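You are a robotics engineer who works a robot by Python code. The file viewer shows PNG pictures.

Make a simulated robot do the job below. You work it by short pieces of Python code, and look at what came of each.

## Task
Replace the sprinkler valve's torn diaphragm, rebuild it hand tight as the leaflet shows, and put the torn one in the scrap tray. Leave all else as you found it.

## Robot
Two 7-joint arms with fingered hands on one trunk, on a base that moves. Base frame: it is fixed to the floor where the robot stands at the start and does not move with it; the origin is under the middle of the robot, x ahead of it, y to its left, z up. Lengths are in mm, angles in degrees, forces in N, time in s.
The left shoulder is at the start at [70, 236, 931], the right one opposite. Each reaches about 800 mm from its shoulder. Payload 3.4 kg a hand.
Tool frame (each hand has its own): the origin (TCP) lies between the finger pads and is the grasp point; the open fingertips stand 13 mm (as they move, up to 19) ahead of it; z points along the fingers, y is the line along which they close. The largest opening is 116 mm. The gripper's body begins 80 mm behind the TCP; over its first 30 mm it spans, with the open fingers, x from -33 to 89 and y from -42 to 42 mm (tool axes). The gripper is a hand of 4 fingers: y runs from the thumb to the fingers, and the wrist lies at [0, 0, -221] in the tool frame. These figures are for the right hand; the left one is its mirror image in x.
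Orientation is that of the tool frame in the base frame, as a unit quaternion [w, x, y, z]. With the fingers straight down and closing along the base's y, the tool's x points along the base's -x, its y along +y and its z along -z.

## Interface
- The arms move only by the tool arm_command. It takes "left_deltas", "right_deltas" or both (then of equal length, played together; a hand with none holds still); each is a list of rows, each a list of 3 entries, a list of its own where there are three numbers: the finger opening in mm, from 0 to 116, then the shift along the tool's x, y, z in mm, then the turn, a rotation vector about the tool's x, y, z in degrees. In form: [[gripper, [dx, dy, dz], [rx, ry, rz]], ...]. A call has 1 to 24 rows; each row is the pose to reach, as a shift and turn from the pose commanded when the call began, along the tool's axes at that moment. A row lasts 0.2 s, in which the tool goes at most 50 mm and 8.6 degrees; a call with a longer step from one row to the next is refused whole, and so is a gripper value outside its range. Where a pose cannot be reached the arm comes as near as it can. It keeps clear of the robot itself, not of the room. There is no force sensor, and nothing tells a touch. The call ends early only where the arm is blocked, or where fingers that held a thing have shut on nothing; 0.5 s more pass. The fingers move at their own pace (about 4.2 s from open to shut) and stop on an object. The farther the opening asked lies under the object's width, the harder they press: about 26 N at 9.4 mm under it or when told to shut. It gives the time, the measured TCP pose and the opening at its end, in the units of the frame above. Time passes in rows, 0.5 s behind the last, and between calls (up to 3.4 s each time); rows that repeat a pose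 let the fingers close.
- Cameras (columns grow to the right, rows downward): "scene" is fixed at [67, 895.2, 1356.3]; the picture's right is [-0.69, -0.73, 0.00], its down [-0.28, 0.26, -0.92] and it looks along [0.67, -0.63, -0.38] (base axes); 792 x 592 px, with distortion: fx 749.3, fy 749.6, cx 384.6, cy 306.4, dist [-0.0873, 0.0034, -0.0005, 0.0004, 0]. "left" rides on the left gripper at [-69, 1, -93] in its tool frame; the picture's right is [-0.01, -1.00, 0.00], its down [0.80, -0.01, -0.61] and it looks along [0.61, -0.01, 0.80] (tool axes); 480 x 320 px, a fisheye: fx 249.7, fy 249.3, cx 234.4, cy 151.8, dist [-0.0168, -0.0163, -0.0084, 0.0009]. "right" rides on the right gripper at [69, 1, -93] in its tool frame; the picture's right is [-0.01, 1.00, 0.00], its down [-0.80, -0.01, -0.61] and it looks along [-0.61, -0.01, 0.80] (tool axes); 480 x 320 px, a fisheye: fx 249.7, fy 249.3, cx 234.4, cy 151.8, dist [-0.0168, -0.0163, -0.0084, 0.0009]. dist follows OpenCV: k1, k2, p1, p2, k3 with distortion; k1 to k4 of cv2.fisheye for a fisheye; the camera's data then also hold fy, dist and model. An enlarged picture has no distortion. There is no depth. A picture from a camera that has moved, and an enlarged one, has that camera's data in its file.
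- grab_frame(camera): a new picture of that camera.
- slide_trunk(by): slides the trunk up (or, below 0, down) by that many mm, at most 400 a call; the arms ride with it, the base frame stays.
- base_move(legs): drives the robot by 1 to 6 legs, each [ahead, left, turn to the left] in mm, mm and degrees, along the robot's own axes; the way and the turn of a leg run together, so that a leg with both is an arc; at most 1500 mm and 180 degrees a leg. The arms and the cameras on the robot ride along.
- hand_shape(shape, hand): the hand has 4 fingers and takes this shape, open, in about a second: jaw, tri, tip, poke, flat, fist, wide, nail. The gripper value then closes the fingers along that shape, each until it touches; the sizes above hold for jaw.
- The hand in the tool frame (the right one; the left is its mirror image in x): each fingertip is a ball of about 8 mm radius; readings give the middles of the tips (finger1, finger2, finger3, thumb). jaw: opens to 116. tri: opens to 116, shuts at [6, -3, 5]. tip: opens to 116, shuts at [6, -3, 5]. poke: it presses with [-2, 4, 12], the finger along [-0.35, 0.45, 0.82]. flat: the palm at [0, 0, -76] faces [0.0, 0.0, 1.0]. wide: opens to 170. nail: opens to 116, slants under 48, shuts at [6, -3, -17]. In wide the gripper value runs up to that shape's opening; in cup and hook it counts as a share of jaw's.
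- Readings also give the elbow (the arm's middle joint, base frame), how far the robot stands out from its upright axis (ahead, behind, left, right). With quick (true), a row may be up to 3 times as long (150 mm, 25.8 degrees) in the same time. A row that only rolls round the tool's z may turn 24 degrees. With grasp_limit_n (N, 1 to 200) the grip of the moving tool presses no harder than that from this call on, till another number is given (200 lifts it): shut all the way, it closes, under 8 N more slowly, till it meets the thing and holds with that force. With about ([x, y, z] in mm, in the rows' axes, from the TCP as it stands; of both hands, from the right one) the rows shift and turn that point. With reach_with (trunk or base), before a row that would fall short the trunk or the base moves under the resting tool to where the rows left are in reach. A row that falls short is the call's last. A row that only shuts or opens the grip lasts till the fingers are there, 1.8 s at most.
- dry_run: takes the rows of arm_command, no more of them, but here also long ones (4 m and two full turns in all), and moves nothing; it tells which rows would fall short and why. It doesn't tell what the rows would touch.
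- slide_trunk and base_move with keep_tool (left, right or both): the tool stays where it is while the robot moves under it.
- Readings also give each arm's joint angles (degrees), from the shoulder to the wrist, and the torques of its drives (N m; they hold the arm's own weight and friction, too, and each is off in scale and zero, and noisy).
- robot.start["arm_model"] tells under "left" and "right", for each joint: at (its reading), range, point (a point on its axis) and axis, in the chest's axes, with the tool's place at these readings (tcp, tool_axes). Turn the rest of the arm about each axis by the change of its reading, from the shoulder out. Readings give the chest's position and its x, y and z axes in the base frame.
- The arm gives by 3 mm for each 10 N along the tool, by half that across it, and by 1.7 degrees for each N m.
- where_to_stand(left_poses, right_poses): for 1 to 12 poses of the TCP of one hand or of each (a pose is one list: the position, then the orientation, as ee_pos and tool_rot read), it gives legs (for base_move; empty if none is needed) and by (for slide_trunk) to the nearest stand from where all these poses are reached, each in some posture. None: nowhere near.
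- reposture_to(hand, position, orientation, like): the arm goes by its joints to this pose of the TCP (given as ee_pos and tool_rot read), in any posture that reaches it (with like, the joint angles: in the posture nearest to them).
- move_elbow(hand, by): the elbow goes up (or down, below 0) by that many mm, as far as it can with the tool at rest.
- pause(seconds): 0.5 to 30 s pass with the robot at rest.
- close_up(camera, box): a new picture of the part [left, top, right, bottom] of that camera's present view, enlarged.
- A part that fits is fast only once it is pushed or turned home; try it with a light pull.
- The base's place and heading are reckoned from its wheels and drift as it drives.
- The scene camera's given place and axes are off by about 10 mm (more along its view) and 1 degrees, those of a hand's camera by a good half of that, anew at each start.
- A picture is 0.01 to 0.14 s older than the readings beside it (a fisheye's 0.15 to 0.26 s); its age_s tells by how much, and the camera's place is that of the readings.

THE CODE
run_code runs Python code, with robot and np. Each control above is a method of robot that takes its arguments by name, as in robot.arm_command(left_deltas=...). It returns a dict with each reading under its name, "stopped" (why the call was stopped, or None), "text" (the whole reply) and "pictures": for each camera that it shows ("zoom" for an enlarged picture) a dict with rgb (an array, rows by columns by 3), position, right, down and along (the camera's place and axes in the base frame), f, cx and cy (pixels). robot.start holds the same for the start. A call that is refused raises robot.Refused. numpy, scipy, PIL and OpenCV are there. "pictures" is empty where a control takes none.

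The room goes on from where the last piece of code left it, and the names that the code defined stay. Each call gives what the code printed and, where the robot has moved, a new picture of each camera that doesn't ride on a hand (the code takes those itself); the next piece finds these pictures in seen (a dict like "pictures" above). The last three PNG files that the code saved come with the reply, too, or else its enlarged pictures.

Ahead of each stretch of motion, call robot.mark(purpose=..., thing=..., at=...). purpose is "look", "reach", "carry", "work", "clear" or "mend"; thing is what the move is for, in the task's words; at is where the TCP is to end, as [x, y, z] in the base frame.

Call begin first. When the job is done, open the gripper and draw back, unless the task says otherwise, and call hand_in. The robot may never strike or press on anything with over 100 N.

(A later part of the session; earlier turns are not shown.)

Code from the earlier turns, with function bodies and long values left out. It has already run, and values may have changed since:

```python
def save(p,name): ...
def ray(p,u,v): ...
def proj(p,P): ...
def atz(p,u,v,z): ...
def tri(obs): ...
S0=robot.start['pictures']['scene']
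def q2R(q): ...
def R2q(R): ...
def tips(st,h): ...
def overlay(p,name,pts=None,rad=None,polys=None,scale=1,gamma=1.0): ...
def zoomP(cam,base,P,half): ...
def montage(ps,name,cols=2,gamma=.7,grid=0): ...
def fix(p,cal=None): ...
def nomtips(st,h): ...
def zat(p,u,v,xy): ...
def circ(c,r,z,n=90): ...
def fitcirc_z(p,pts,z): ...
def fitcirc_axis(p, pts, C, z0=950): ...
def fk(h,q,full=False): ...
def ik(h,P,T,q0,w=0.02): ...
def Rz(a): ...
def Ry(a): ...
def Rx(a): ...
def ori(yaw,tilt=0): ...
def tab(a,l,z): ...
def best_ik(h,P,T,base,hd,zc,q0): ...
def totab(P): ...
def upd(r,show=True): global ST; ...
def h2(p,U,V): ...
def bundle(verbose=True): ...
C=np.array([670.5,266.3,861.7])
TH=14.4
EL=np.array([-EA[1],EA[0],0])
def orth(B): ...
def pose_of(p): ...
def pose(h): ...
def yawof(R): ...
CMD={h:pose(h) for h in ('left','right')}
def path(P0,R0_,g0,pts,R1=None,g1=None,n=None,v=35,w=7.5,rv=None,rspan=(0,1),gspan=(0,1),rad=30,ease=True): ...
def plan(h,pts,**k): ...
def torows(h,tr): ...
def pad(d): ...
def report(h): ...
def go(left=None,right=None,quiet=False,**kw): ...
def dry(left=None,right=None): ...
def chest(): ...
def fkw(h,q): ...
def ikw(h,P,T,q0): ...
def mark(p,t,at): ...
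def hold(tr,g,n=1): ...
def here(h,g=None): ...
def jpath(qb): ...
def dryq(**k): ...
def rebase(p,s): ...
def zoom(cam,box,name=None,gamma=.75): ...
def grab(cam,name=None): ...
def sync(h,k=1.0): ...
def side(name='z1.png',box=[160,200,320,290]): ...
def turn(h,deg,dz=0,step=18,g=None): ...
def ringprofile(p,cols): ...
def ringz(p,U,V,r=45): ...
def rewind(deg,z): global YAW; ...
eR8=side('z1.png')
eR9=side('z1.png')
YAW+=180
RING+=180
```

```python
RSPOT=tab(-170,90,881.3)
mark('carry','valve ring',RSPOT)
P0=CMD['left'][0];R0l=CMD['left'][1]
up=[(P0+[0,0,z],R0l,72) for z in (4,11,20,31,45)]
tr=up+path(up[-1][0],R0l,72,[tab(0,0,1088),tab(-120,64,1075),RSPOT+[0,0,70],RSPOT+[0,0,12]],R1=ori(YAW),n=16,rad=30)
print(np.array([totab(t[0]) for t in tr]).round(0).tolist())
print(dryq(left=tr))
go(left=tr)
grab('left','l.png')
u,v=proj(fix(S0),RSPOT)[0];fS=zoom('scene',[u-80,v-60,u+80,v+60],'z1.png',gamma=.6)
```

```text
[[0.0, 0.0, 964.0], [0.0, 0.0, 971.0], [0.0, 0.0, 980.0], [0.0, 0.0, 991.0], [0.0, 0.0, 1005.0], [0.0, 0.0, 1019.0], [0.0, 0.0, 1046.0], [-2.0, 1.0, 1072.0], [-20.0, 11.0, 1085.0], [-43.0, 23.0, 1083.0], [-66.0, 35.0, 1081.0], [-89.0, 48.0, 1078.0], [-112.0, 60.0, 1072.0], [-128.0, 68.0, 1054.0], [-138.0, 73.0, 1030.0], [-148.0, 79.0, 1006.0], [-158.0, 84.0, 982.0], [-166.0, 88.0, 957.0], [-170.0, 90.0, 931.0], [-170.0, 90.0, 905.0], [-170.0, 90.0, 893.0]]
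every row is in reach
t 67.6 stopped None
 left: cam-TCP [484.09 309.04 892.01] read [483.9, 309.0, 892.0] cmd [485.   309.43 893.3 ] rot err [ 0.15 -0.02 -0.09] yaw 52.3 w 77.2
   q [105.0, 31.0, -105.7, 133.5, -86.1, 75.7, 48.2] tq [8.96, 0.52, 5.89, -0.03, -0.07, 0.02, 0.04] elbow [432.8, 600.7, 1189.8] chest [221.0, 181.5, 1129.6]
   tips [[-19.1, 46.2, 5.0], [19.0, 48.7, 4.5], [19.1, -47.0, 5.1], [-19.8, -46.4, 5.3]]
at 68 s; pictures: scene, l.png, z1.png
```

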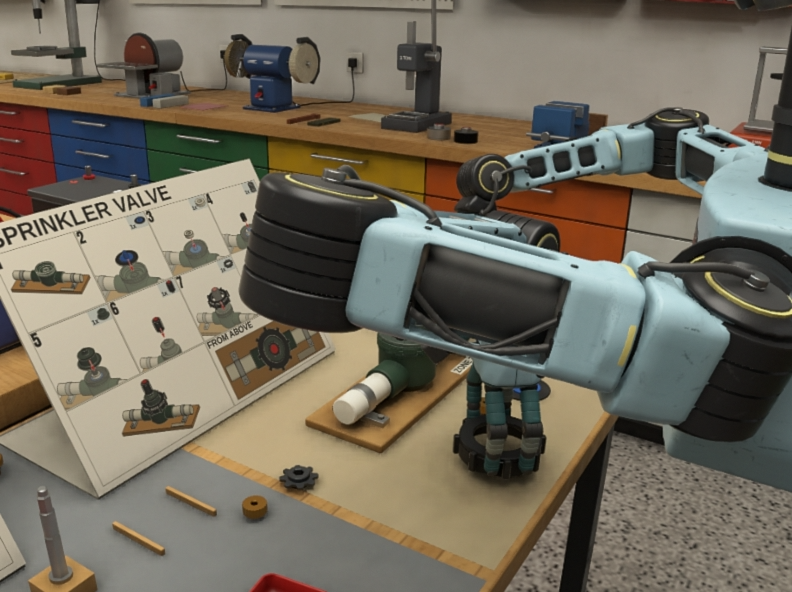

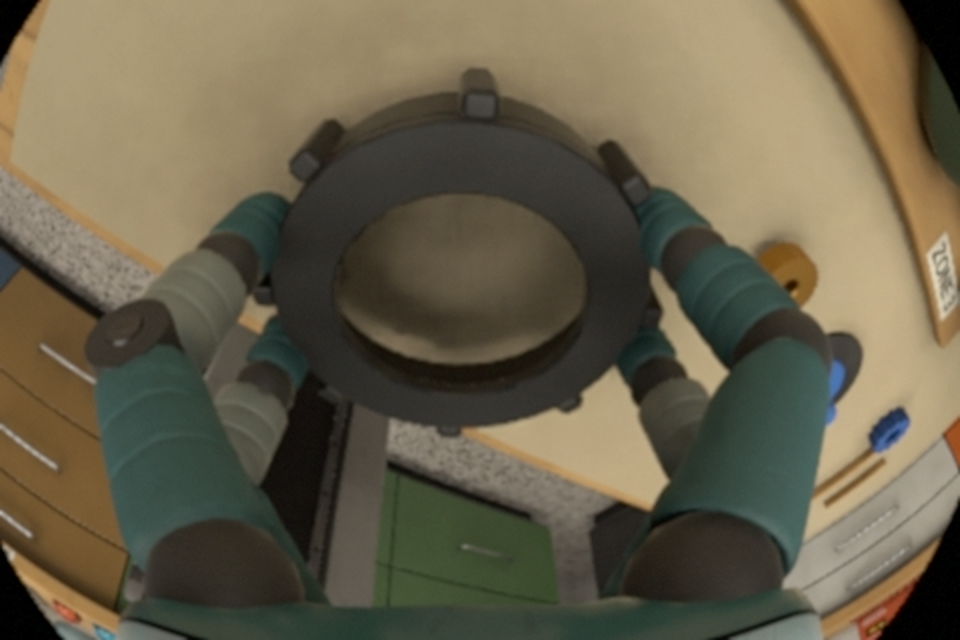

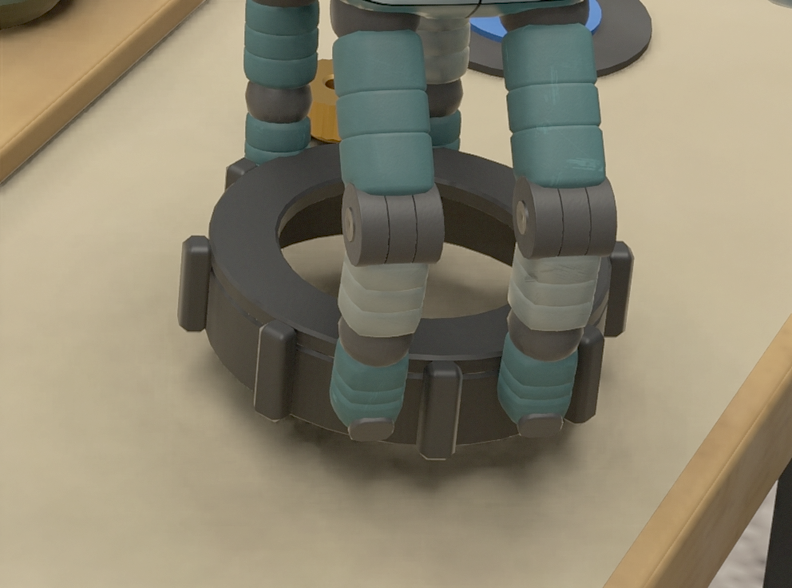

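```python
RSPOT[2]=881.0
go(left=plan('left',[RSPOT],n=4))
mark('clear','valve ring',RSPOT+[0,0,60])
go(left=here('left',96),quiet=True);RYAW=YAW
mark('reach','valve bonnet',tab(0,0,963))
tr=plan('left',[RSPOT+[0,0,60],tab(-110,58,1066),tab(0,0,1070),tab(0,0,985)],R1=ori(TH+45),g1=62,gspan=(.2,.6),rspan=(.2,.7),n=16)
go(left=tr);YAW=TH+45
grab('left','l.png');gR=side('z1.png');gS=zoom('scene',[340,280,580,500],'z2.png',gamma=.6)
```

```text
t 69.0 stopped None
 left: cam-TCP [483.5  308.59 880.71] read [483.3, 308.6, 880.8] cmd [485.   309.43 881.  ] rot err [ 0.08 -0.01 -0.01] yaw 52.4 w 77.2
   q [105.1, 30.1, -107.9, 133.4, -87.5, 73.9, 48.8] tq [8.95, 0.42, 5.81, -0.14, -0.07, 0.0, 0.0] elbow [433.1, 596.3, 1187.9] chest [221.0, 181.4, 1129.2]
   tips [[-19.1, 46.2, 5.0], [18.7, 47.5, 4.6], [19.1, -47.0, 5.1], [-19.8, -46.4, 5.3]]
t 70.5 stopped None
t 74.3 stopped None
 left: cam-TCP [672.12 265.37 983.68] read [671.9, 265.7, 983.8] cmd [672.04 264.54 985.  ] rot err [ 0.22  0.06 -0.13] yaw 59.3 w 61.3
   q [107.4, 8.0, -97.9, 80.5, -72.3, 87.8, 25.8] tq [12.04, 1.65, 6.33, -1.29, -0.12, -0.03, 0.01] elbow [479.7, 503.4, 1212.6] chest [221.5, 181.2, 1130.1]
   tips [[-19.3, 38.8, 5.3], [19.1, 39.1, 4.5], [18.9, -38.7, 4.7], [-18.8, -39.2, 4.7]]
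at 74 s; pictures: scene, l.png, z1.png, z2.png
```

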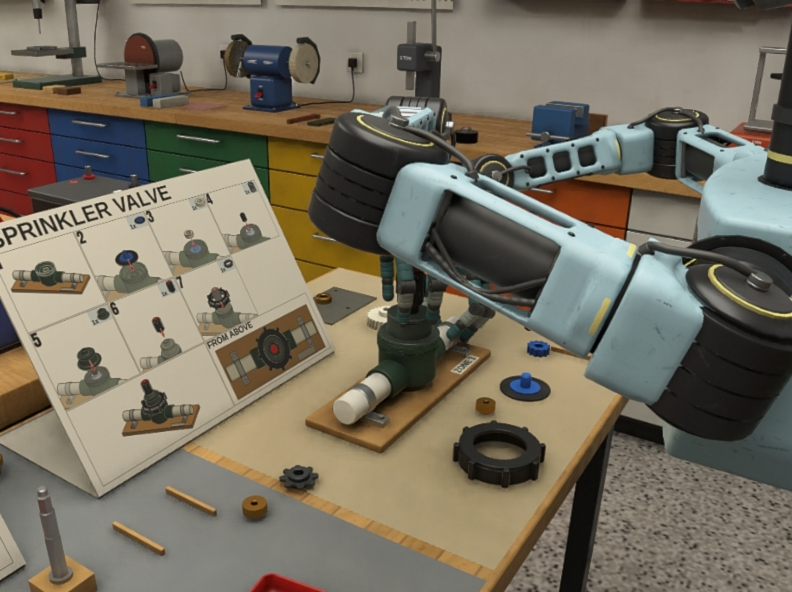

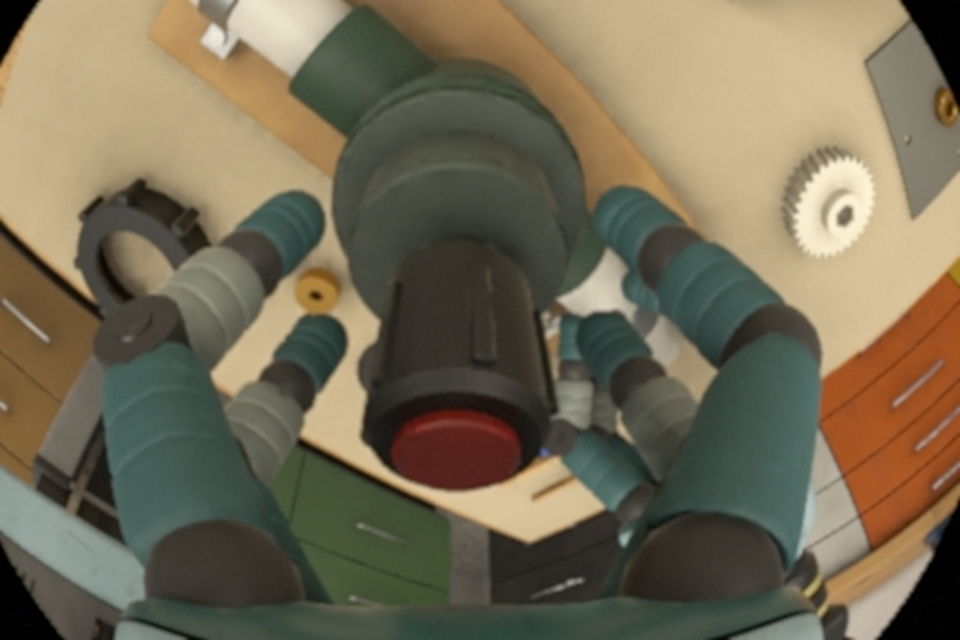

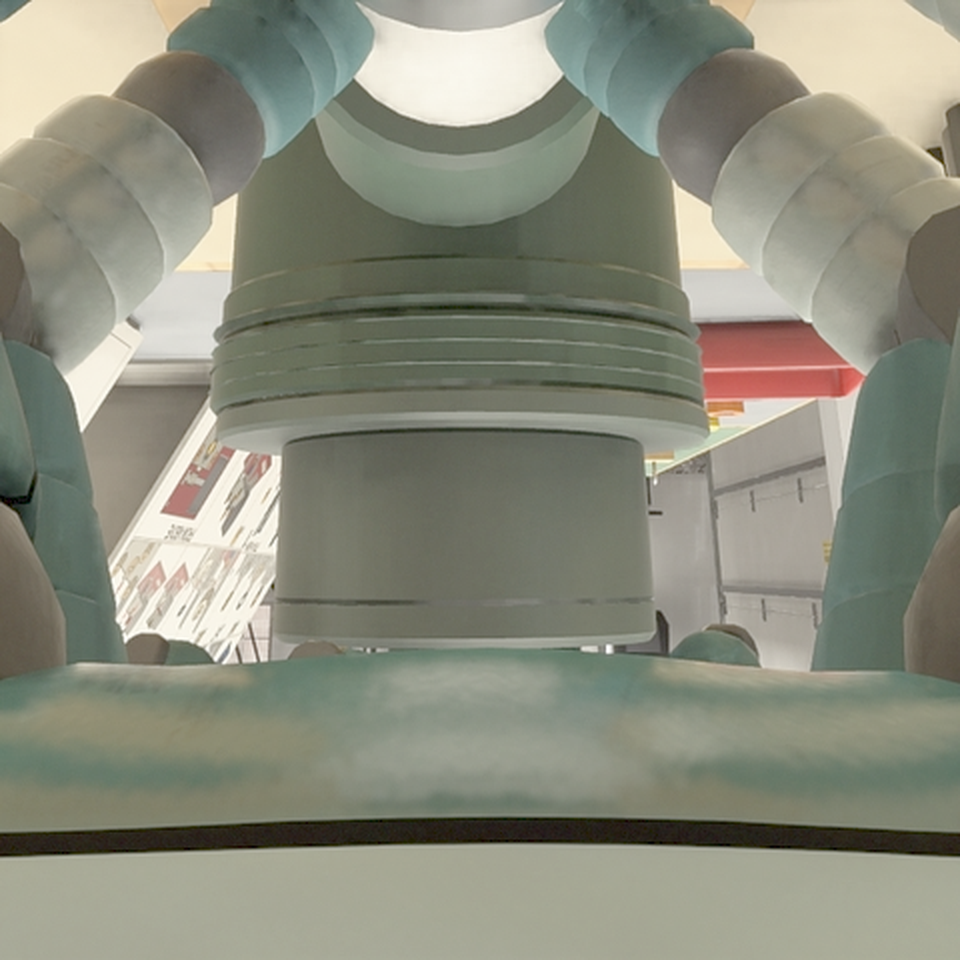

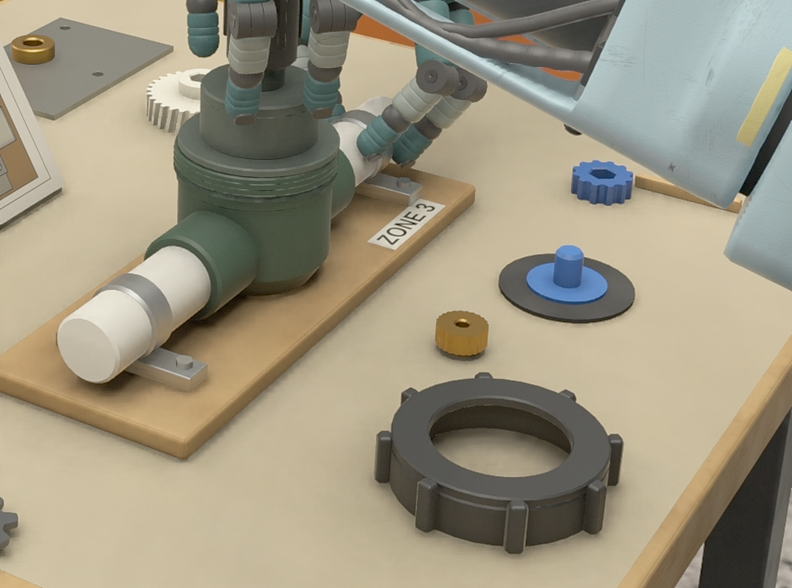

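```python
print(ringz(gR,465,387,40),ringz(gR,465,415,40))
go(left=hold(plan('left',[tab(0,0,965)],g1=54,n=4),33))
gL=grab('left')
BSPOT=tab(-115,195,890)
mark('carry','valve bonnet',BSPOT)
go(left=plan('left',[tab(0,0,985)],n=6))
gR2=side('z1.png');grab('left','l.png');gS2=zoom('scene',[350,285,470,375],'z2.png',gamma=.55)
```

```text
(939.92, -0.8) (943.46, -0.7)
t 76.9 stopped None
 left: cam-TCP [671.42 263.85 964.32] read [671.4, 263.8, 964.4] cmd [672.04 264.54 965.  ] rot err [ 0.24  0.1  -0.13] yaw 59.3 w 39.7
   q [105.8, 8.1, -99.1, 81.6, -73.7, 85.9, 26.5] tq [12.75, 1.18, 6.78, -1.38, -0.09, 0.0, 0.02] elbow [481.6, 503.5, 1202.9] chest [221.7, 180.4, 1130.9]
   tips [[-19.3, 27.5, 3.6], [18.8, 27.3, 4.2], [19.0, -25.8, 4.0], [-18.7, -27.0, 3.8]]
t 78.7 stopped None
 left: cam-TCP [672.37 263.49 985.28] read [672.4, 263.5, 985.4] cmd [672.04 264.54 985.  ] rot err [ 0.19  0.01 -0.11] yaw 59.3 w 39.7
   q [107.5, 8.0, -97.5, 80.6, -72.3, 88.1, 26.0] tq [13.06, 0.99, 6.89, -1.61, -0.08, 0.04, 0.0] elbow [480.4, 501.4, 1211.4] chest [221.8, 180.4, 1130.9]
   tips [[-19.3, 27.5, 3.6], [18.8, 27.3, 4.2], [19.0, -25.8, 4.0], [-18.7, -27.0, 3.8]]
at 79 s; pictures: scene, z1.png, l.png, z2.png
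```

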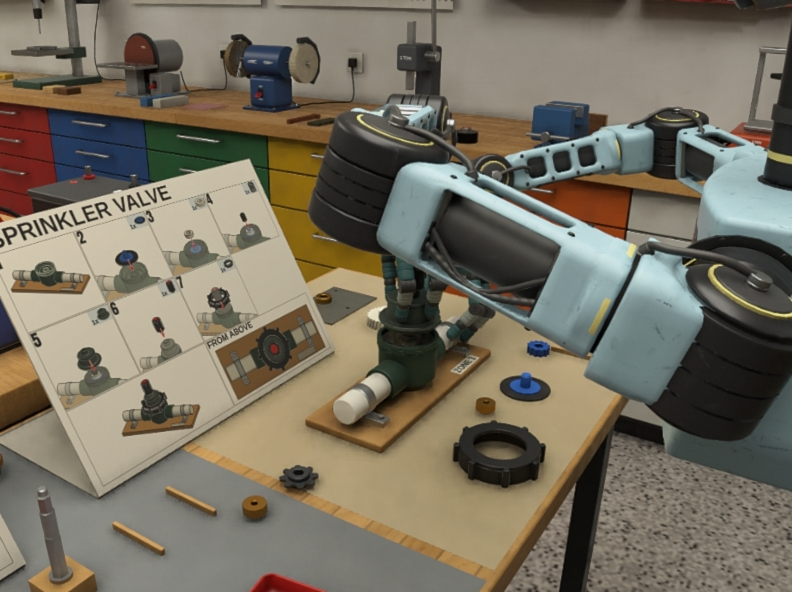

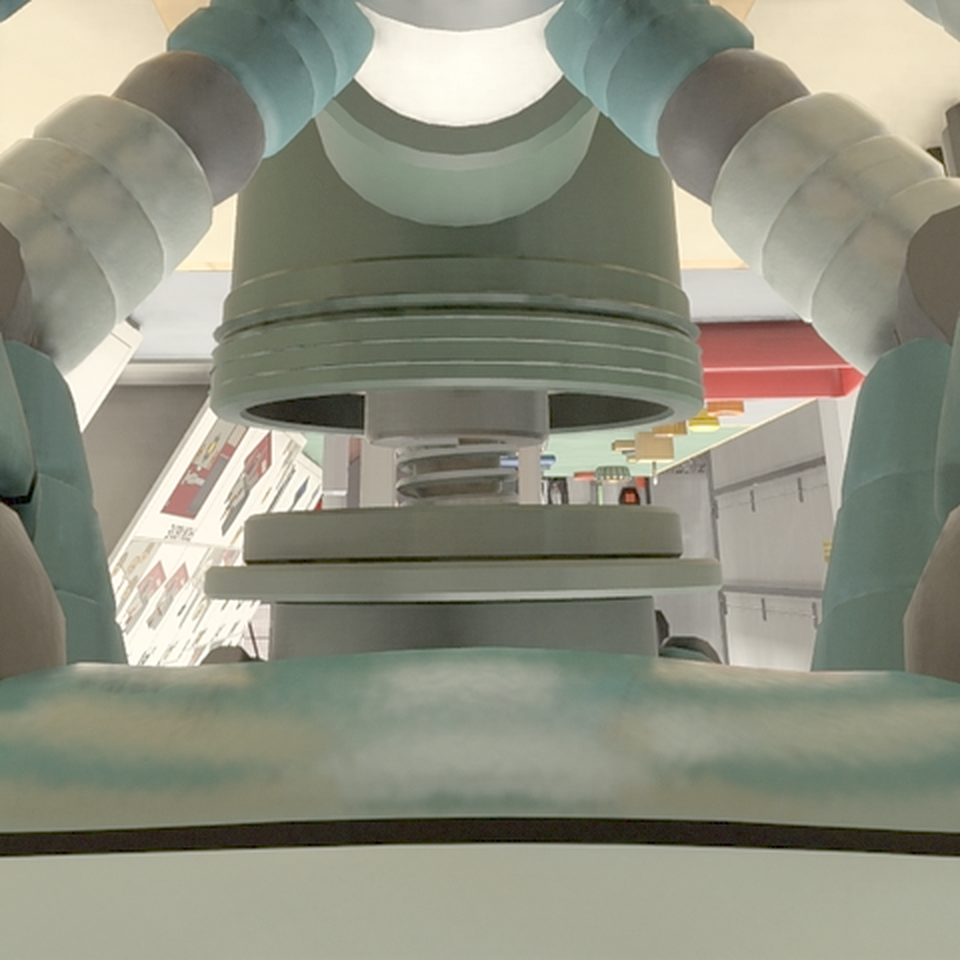

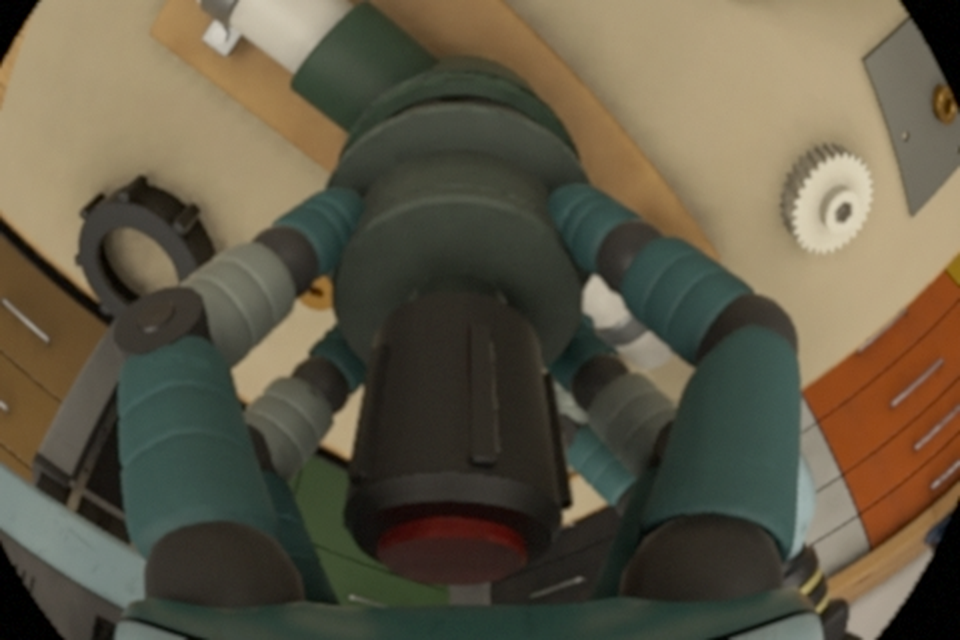

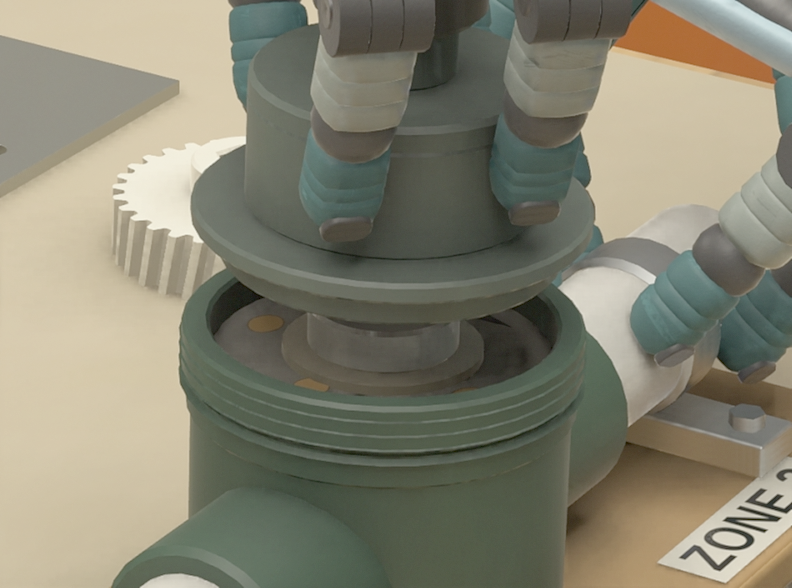

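```python
print(ringz(gR2,465,505,34),ringz(gR2,465,561,40),ringz(gR2,457,437,15))
BSPOT=tab(-118,195,890.3)
tr=plan('left',[tab(0,0,1042),tab(-95,150,1015),BSPOT+[0,0,55],BSPOT+[0,0,10]],n=14,rad=22)
tr+=path(tr[-1][0],tr[-1][1],33,[BSPOT],n=4)
go(left=tr)
u,v=proj(fix(S0),BSPOT)[0];zoom('scene',[u-70,v-50,u+70,v+55],'z1.png',gamma=.6)
hR=zoom('right',[195,215,285,285],'z2.png',gamma=.5)
```

```text
(954.15, -0.7) (960.89, -0.4) (944.0, 1.5)
t 83.0 stopped None
 left: cam-TCP [508.79 423.37 892.39] read [508.7, 423.5, 892.6] cmd [509.26 424.07 890.3 ] rot err [ 0.08  0.05 -0.07] yaw 59.3 w 39.7
   q [103.8, 55.9, -107.4, 133.7, -88.7, 80.5, 31.3] tq [8.52, -1.12, 6.01, -0.06, -0.05, -0.03, 0.02] elbow [341.2, 674.6, 1167.8] chest [220.4, 180.5, 1130.2]
   tips [[-19.3, 27.5, 3.6], [18.8, 27.3, 4.2], [19.0, -25.8, 4.0], [-18.7, -27.0, 3.8]]
at 83 s; pictures: scene, z1.png, z2.png
```

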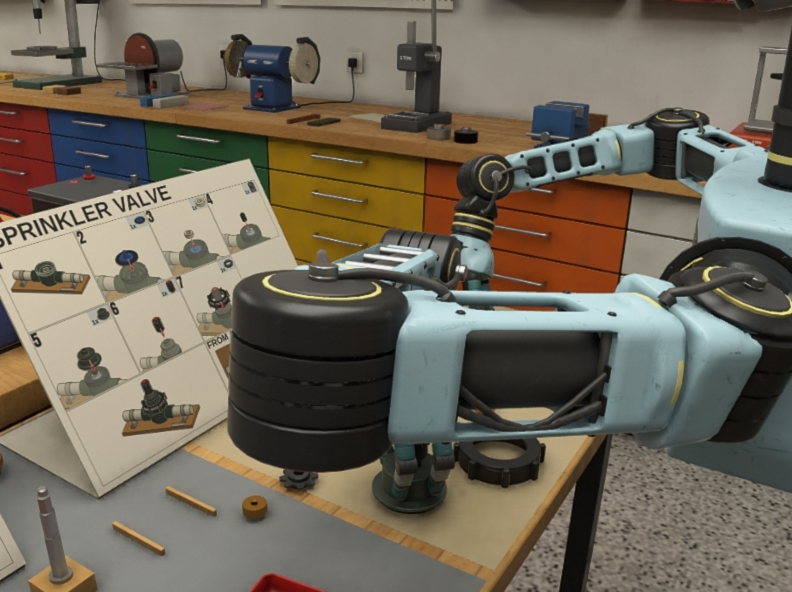

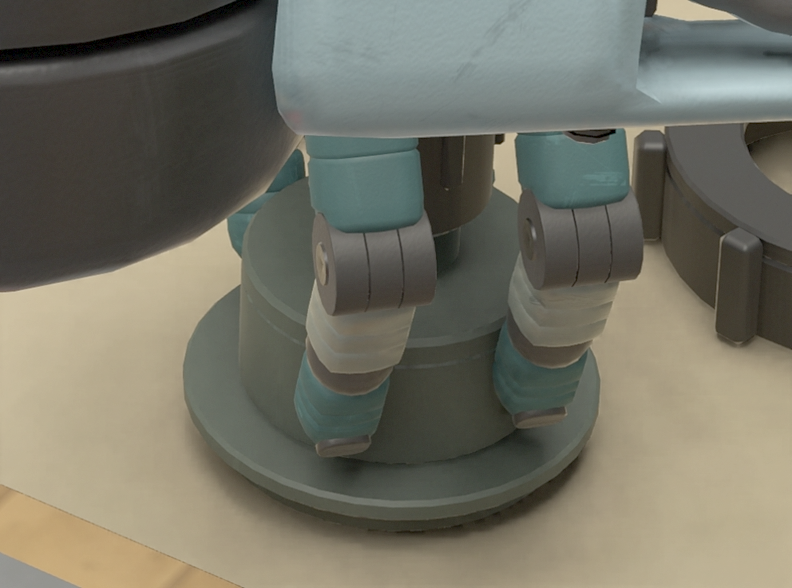

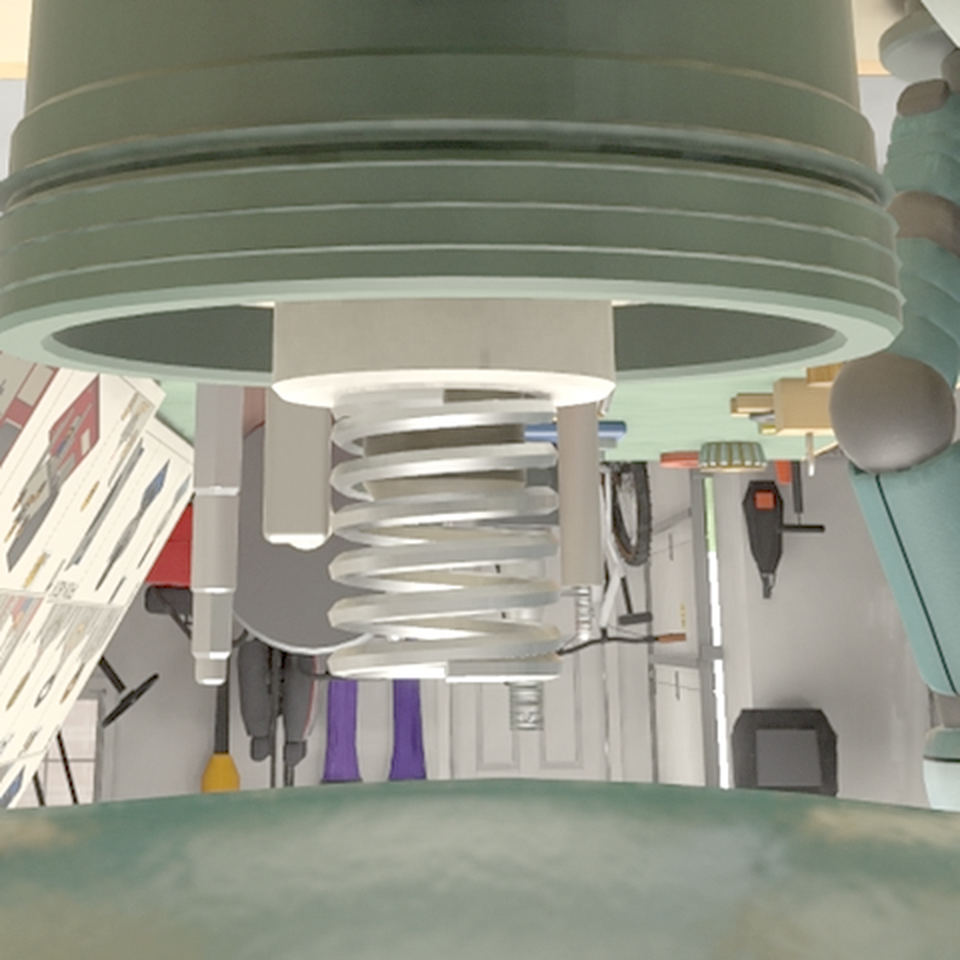

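```python
def cyl(p,U1,U2,V,c=None):
    c=C if c is None else c
    a=zat(p,U1/2,V/2,c);b=zat(p,U2/2,V/2,c); return dict(z=(a[0]+b[0])/2,r=round(abs(a[1]-b[1])/2,2),off=round((a[1]+b[1])/2,2))
print('washer',cyl(hR,272,615,388),'spring top',cyl(hR,329,560,675),'pin top',cyl(hR,365,525,495),'cavity',cyl(hR,50,847,343),'body',cyl(gR2,211,706,410))
BYAW=YAW
mark('clear','valve bonnet',BSPOT+[0,0,100])
go(left=here('left',58),quiet=True)
def pinch(P,R,h='left',zt=4.5): return np.array(P)-R@np.array([-19. if h=='left' else 19.,0,zt])
YAW=TH+35;RS=ori(YAW)
mark('reach','spring',pinch(tab(0,0,960),RS))
tr=plan('left',[BSPOT+[0,0,125],pinch(tab(0,0,1015),RS),pinch(tab(0,0,985),RS)],R1=RS,rspan=(.35,.85),n=13,rad=30)
tr=[(P,R,58 if i<4 else 32) for i,(P,R,g) in enumerate(tr)]
go(left=tr)
grab('left','l.png');iL=zoom('left',[160,0,300,140]);overlay(fix(iL),'z1.png',polys=[circ(C,34.5,940.3),circ(C,15,944),circ(C,10,967)],scale=2,gamma=.6)
iS=zoom('scene',[355,290,465,372],'z2.png',gamma=.55)
```

```text
washer {'z': 943.0, 'r': 14.9, 'off': 0.2} spring top {'z': 965.1500000000001, 'r': 9.55, 'off': 0.35} pin top {'z': 951.45, 'r': 6.85, 'off': 0.15} cavity {'z': 939.8, 'r': 34.6, 'off': -0.2} body {'z': 939.35, 'r': 39.65, 'off': 0.05}
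t 84.6 stopped None
t 87.9 stopped None
 left: cam-TCP [660.28 249.2  989.08] read [660.1, 249.4, 988.9] cmd [659.68 250.11 989.5 ] rot err [-0.07 -0.14  0.01] yaw 49.4 w 31.6
   q [108.2, 7.0, -96.7, 82.4, -71.8, 88.1, 18.9] tq [11.68, 1.75, 6.34, -1.26, -0.12, -0.04, 0.06] elbow [479.9, 497.1, 1213.8] chest [221.4, 180.0, 1129.9]
   tips [[-18.8, 24.1, 4.4], [18.7, 24.1, 5.5], [19.7, -24.2, 4.8], [-19.2, -23.3, 5.1]]
at 88 s; pictures: scene, l.png, z1.png, z2.png
```

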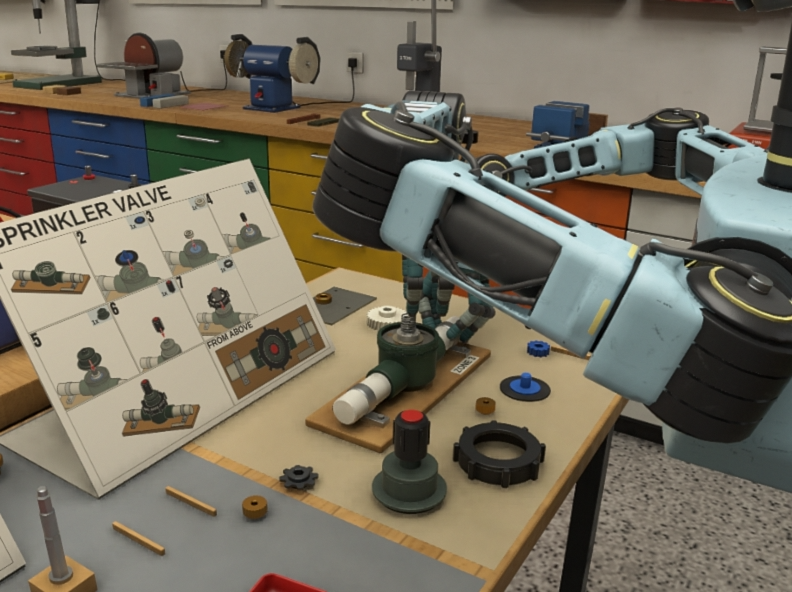

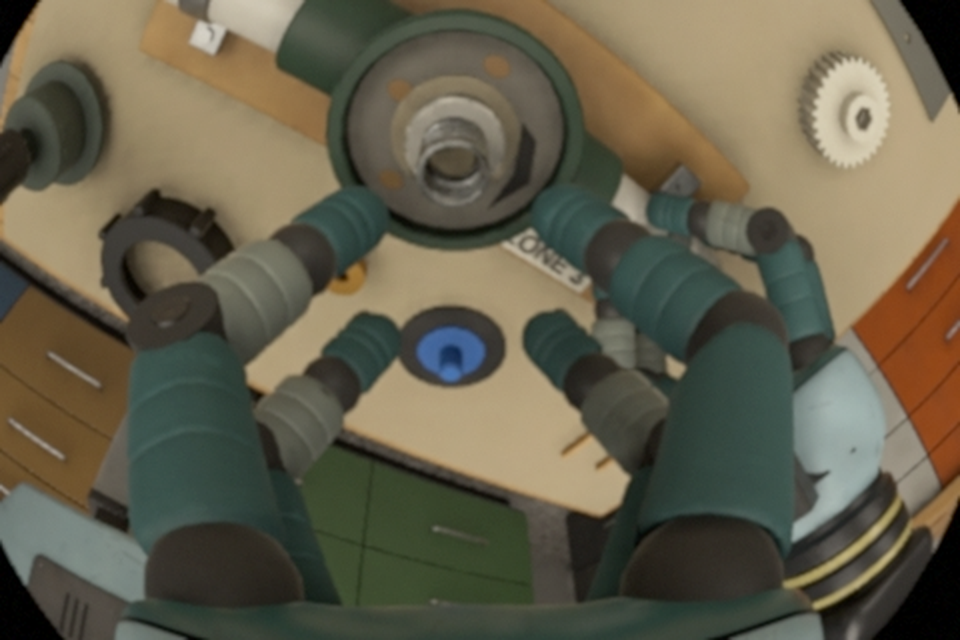

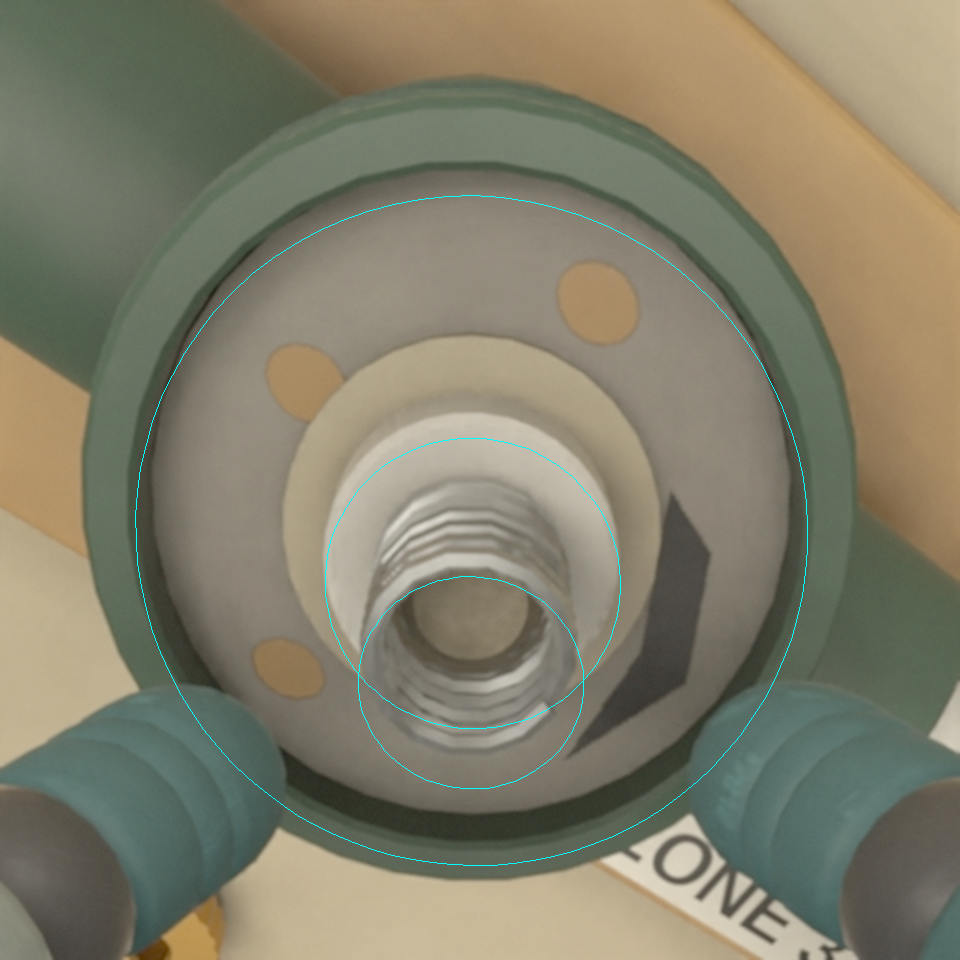

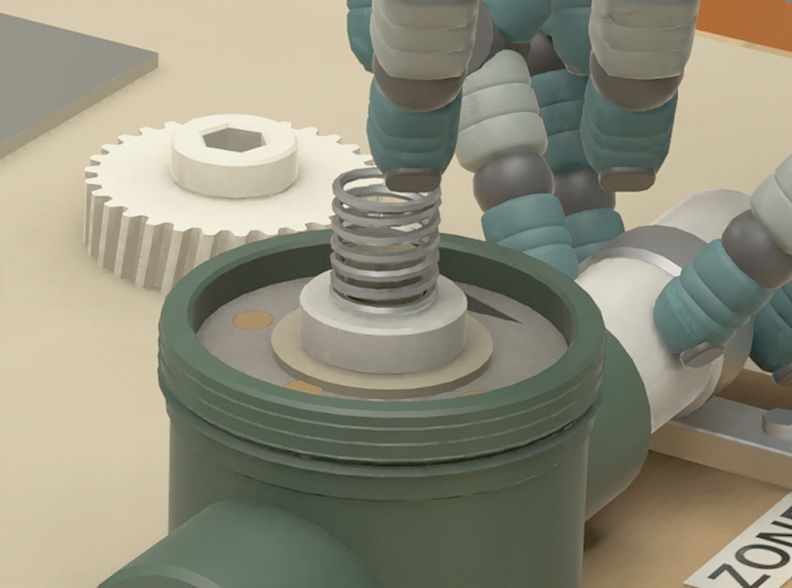

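```python
def cmdtips(h,y,z=4.8):
    t=np.array([[19,y,z],[-19,y,z],[-19,-y,z],[19,-y,z]],float)
    if h=='left': t[:,0]*=-1
    return CMD[h][0]+t@CMD[h][1].T
print('rim in',fitcirc_axis(iS,[(188,315),(240,268),(520,274),(576,330),(382,399),(250,377),(510,383)],C,940))
print('washer',fitcirc_axis(iS,[(300,296),(467,303),(383,335),(330,326),(440,328)],C,944))
print('disc',fitcirc_axis(iS,[(271,336),(493,343),(382,386),(310,373),(455,376)],C,934))
print('spring top',cyl(iS,2*333,2*441,2*190))
print('left cam cavity',fitcirc_z(iL,[(U/2,V/2) for U,V in [(127,495),(470,161),(809,500),(475,843),(230,255),(710,260)]],939.8))
jS=zoom('scene',[375,270,475,345]);overlay(fix(jS),'z1.png',pts=cmdtips('left',24),rad=8,gamma=.55,scale=1.5,polys=[np.array([tab(0,0,930),tab(0,0,1000)])])
jR=zoom('right',[170,215,300,290]);overlay(fix(jR),'z2.png',pts=cmdtips('left',24),rad=8,gamma=.55,scale=2,polys=[np.array([tab(0,0,930),tab(0,0,1000)])])
```

```text
rim in (array([938.75,  33.85,  -0.51]), 1.21)
washer (array([942.68,  15.04,  -0.18]), 0.13)
disc (array([935.12,  20.  ,  -0.28]), 0.07)
spring top {'z': 964.25, 'r': 9.6, 'off': -0.2}
left cam cavity (array([673.65, 266.71,  34.58]), 0.21668837334927815)
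at 88 s; pictures: z1.png, z2.png
```

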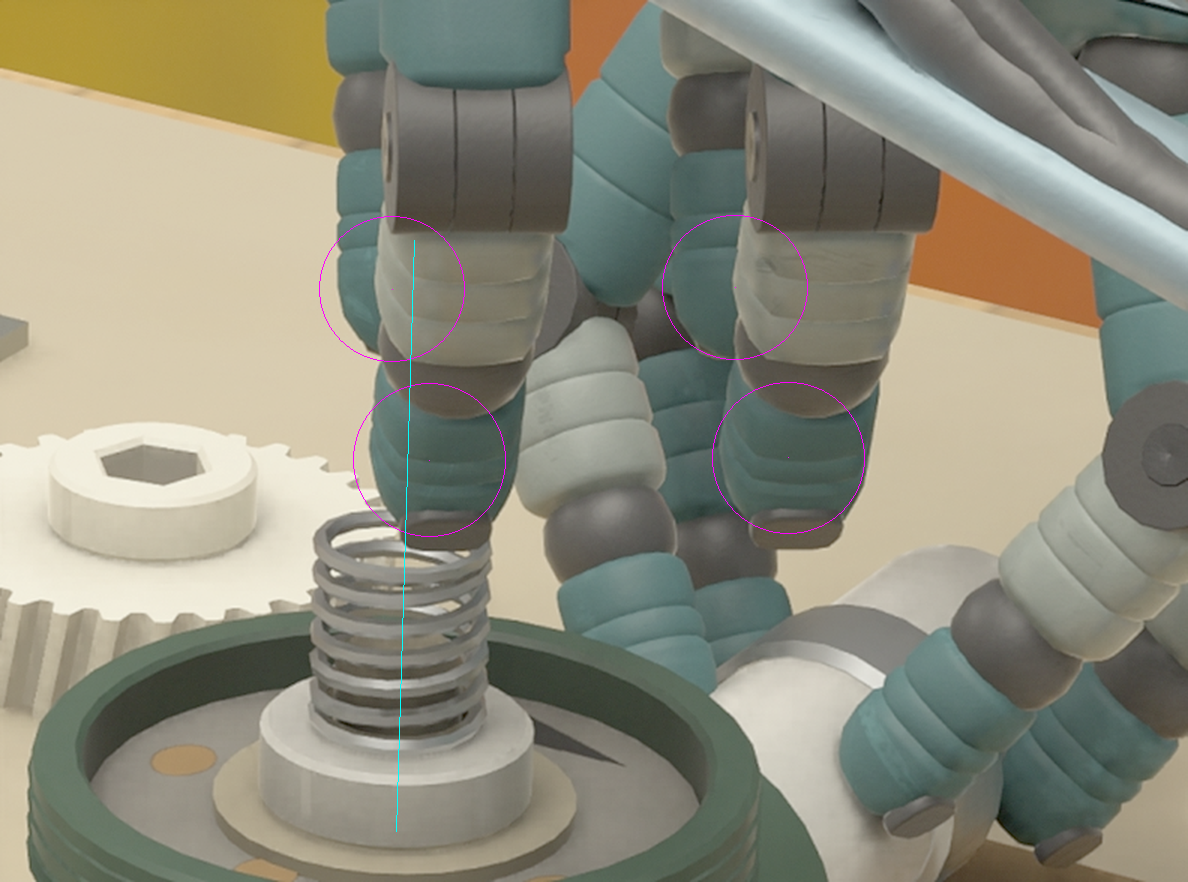

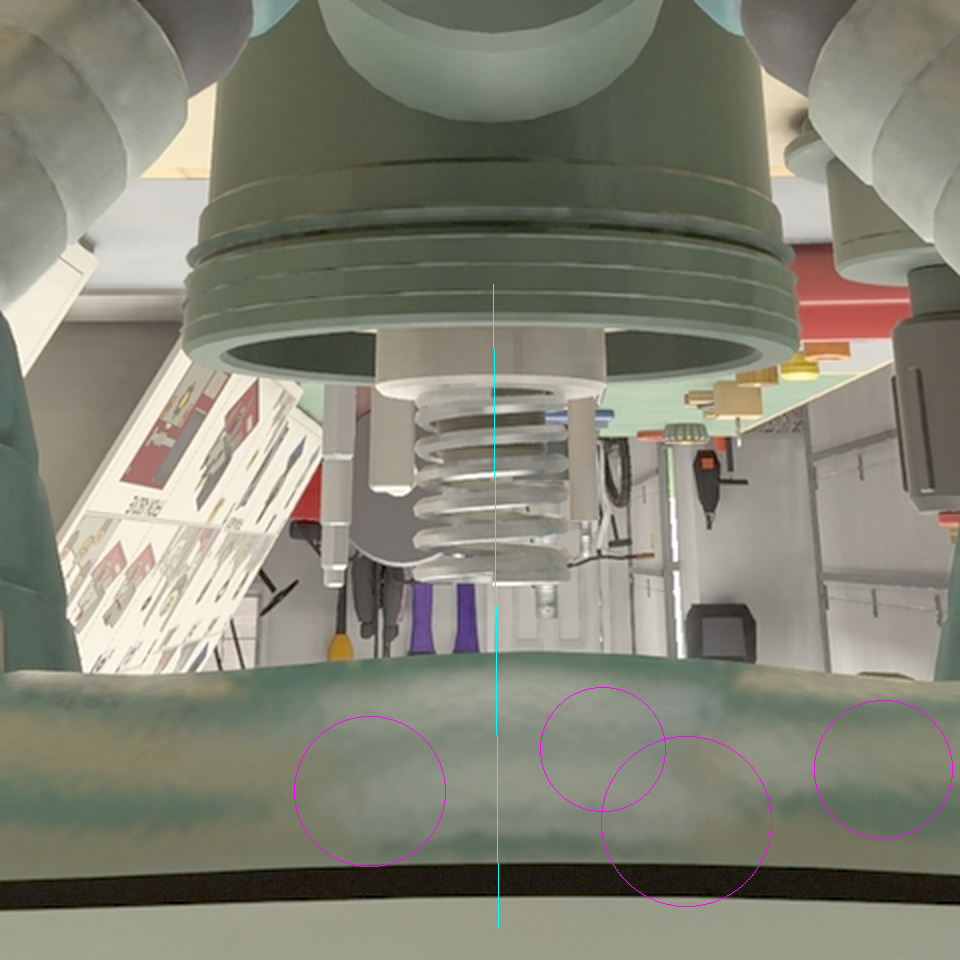

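```python
OL=np.array([1.0,1.15,0])
def pinch(P,R,h='left',zt=4.5): return np.array(P)-R@np.array([-18.5 if h=='left' else 18.5,0,zt])
PS=pinch(tab(0,0,958.5)+OL,RS)
go(left=hold(plan('left',[PS],n=5),12.5))
kR=zoom('right',[170,215,300,290],'z2.png',gamma=.55)
kS=zoom('scene',[360,285,470,367],'z1.png',gamma=.55)
kL=zoom('left',[180,50,280,150],'z3.png',gamma=.6)
```

```text
t 90.7 stopped None
 left: cam-TCP [662.01 252.09 963.43] read [661.9, 252.4, 963.6] cmd [661.01 251.64 963.  ] rot err [ 0.08  0.02 -0.03] yaw 49.4 w 14.2
   q [105.9, 7.4, -98.5, 83.6, -73.7, 85.7, 19.3] tq [12.13, 1.08, 6.61, -1.41, -0.07, 0.0, 0.01] elbow [481.4, 499.0, 1201.4] chest [221.4, 180.0, 1129.9]
   tips [[-19.5, 15.7, 4.8], [18.8, 6.2, 1.6], [19.1, -6.7, 1.3], [-18.2, -15.0, 3.6]]
at 91 s; pictures: scene, z2.png, z1.png, z3.png
```

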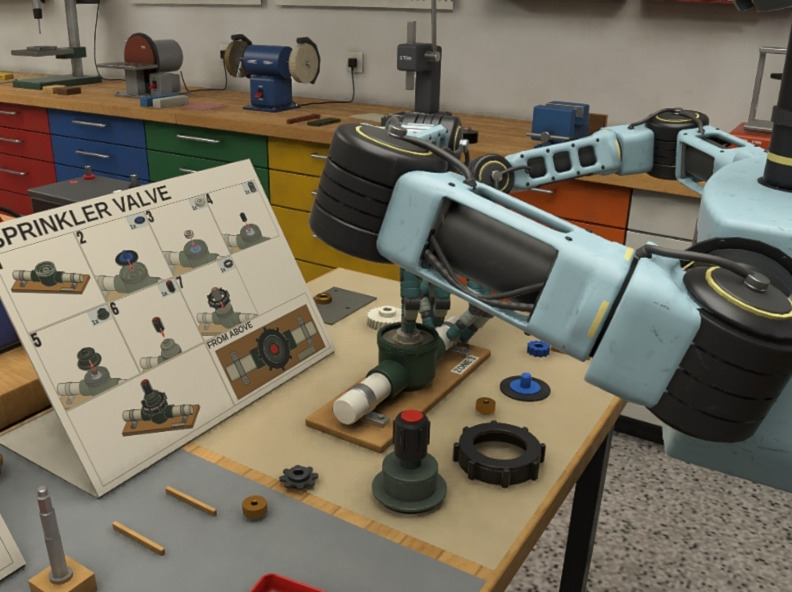

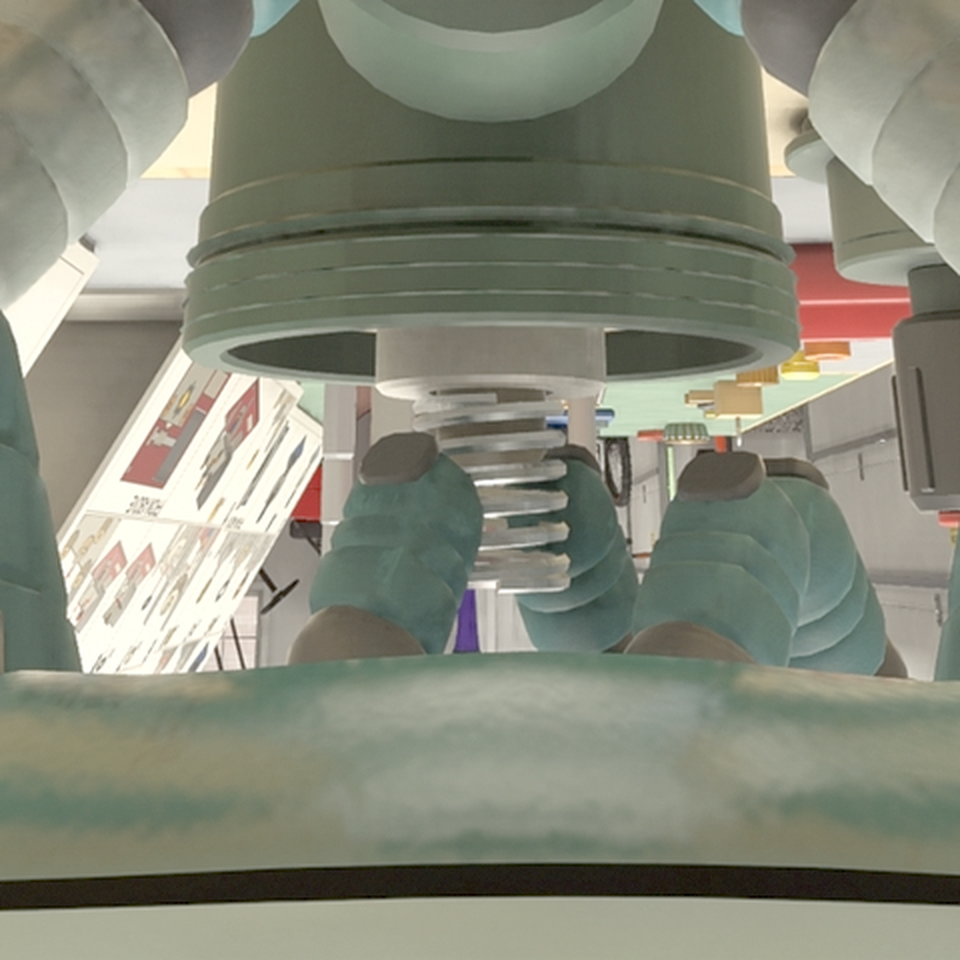

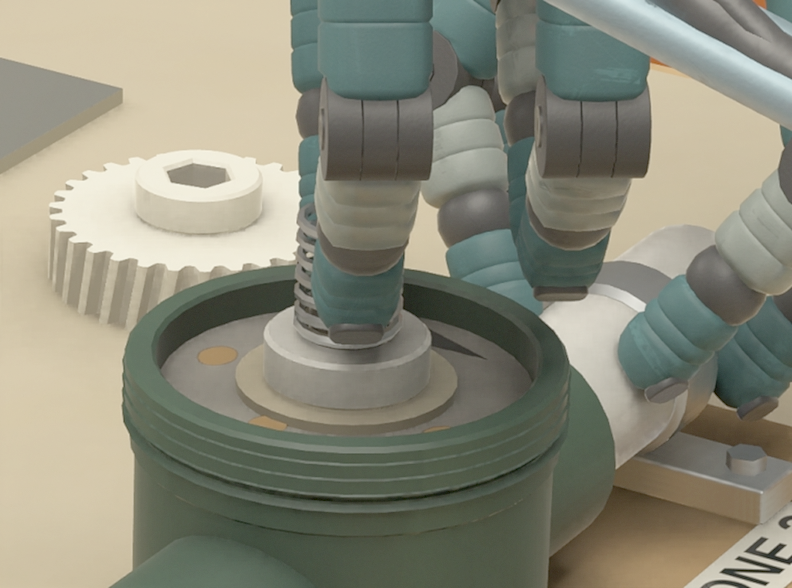

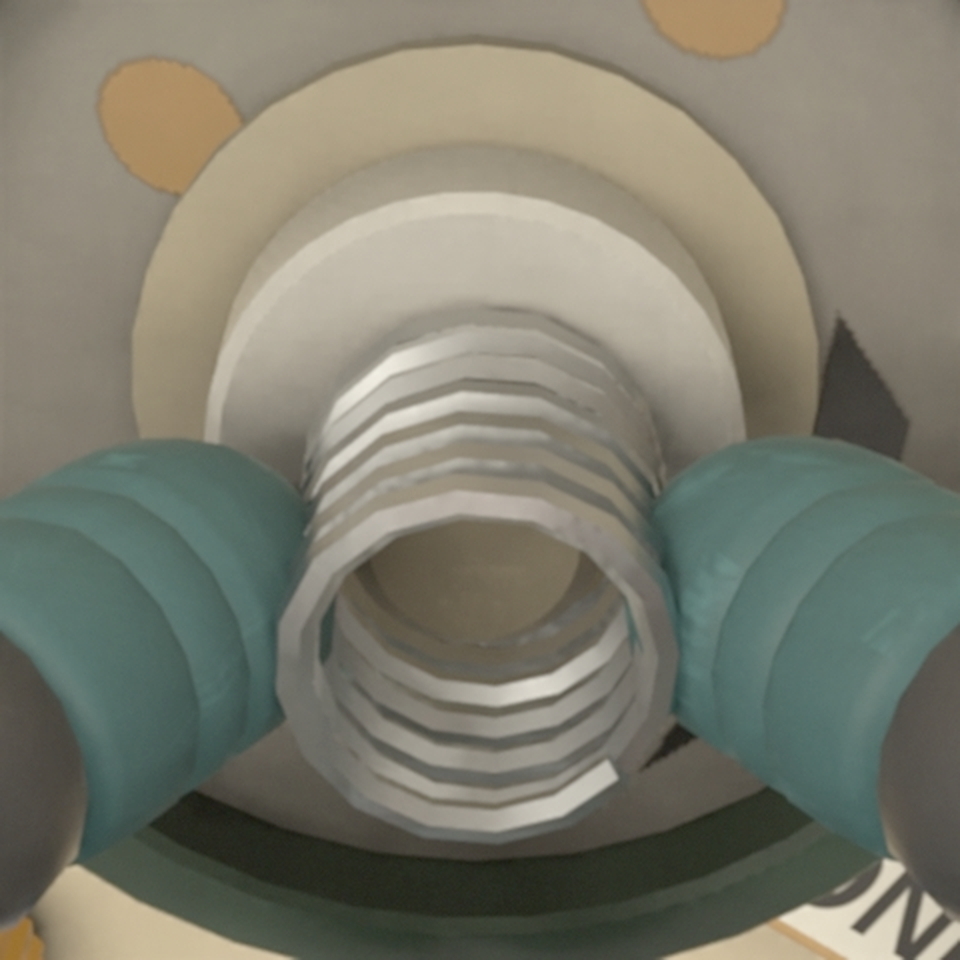

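```python
SSPOT=tab(68,212,875.8);PSS=pinch(SSPOT,RS)
mark('carry','spring',PSS)
P0=CMD['left'][0]
up=[(P0+[0,0,z],RS,12.5) for z in (2,6,11,19)]
tr=up+path(up[-1][0],RS,12.5,[P0+[0,0,42],PSS+[0,0,100]-30*EL,PSS+[0,0,45],PSS+[0,0,9]],n=14,rad=30)
print(dryq(left=tr))
go(left=tr)
kL2=zoom('left',[180,50,280,150],'z3.png',gamma=.6)
u,v=proj(fix(S0),SSPOT)[0];kS2=zoom('scene',[u-50,v-45,u+50,v+30],'z1.png',gamma=.6)
kR2=zoom('right',[195,215,285,285],'z2.png',gamma=.55)
```

```text
every row is in reach
t 94.9 stopped None
 left: cam-TCP [672.55 473.67 889.63] read [672.6, 474.0, 889.6] cmd [673.15 472.74 889.3 ] rot err [ 0.1   0.07 -0.07] yaw 49.3 w 13.6
   q [99.6, 38.4, -106.0, 91.0, -82.7, 79.9, -4.3] tq [12.14, -0.69, 6.7, -0.41, -0.09, -0.08, 0.05] elbow [409.4, 630.7, 1162.2] chest [220.7, 180.5, 1132.2]
   tips [[-19.5, 15.7, 4.8], [19.6, 10.2, 2.3], [19.4, -10.2, 2.3], [-19.2, -15.2, 5.4]]
at 95 s; pictures: scene, z3.png, z1.png, z2.png
```

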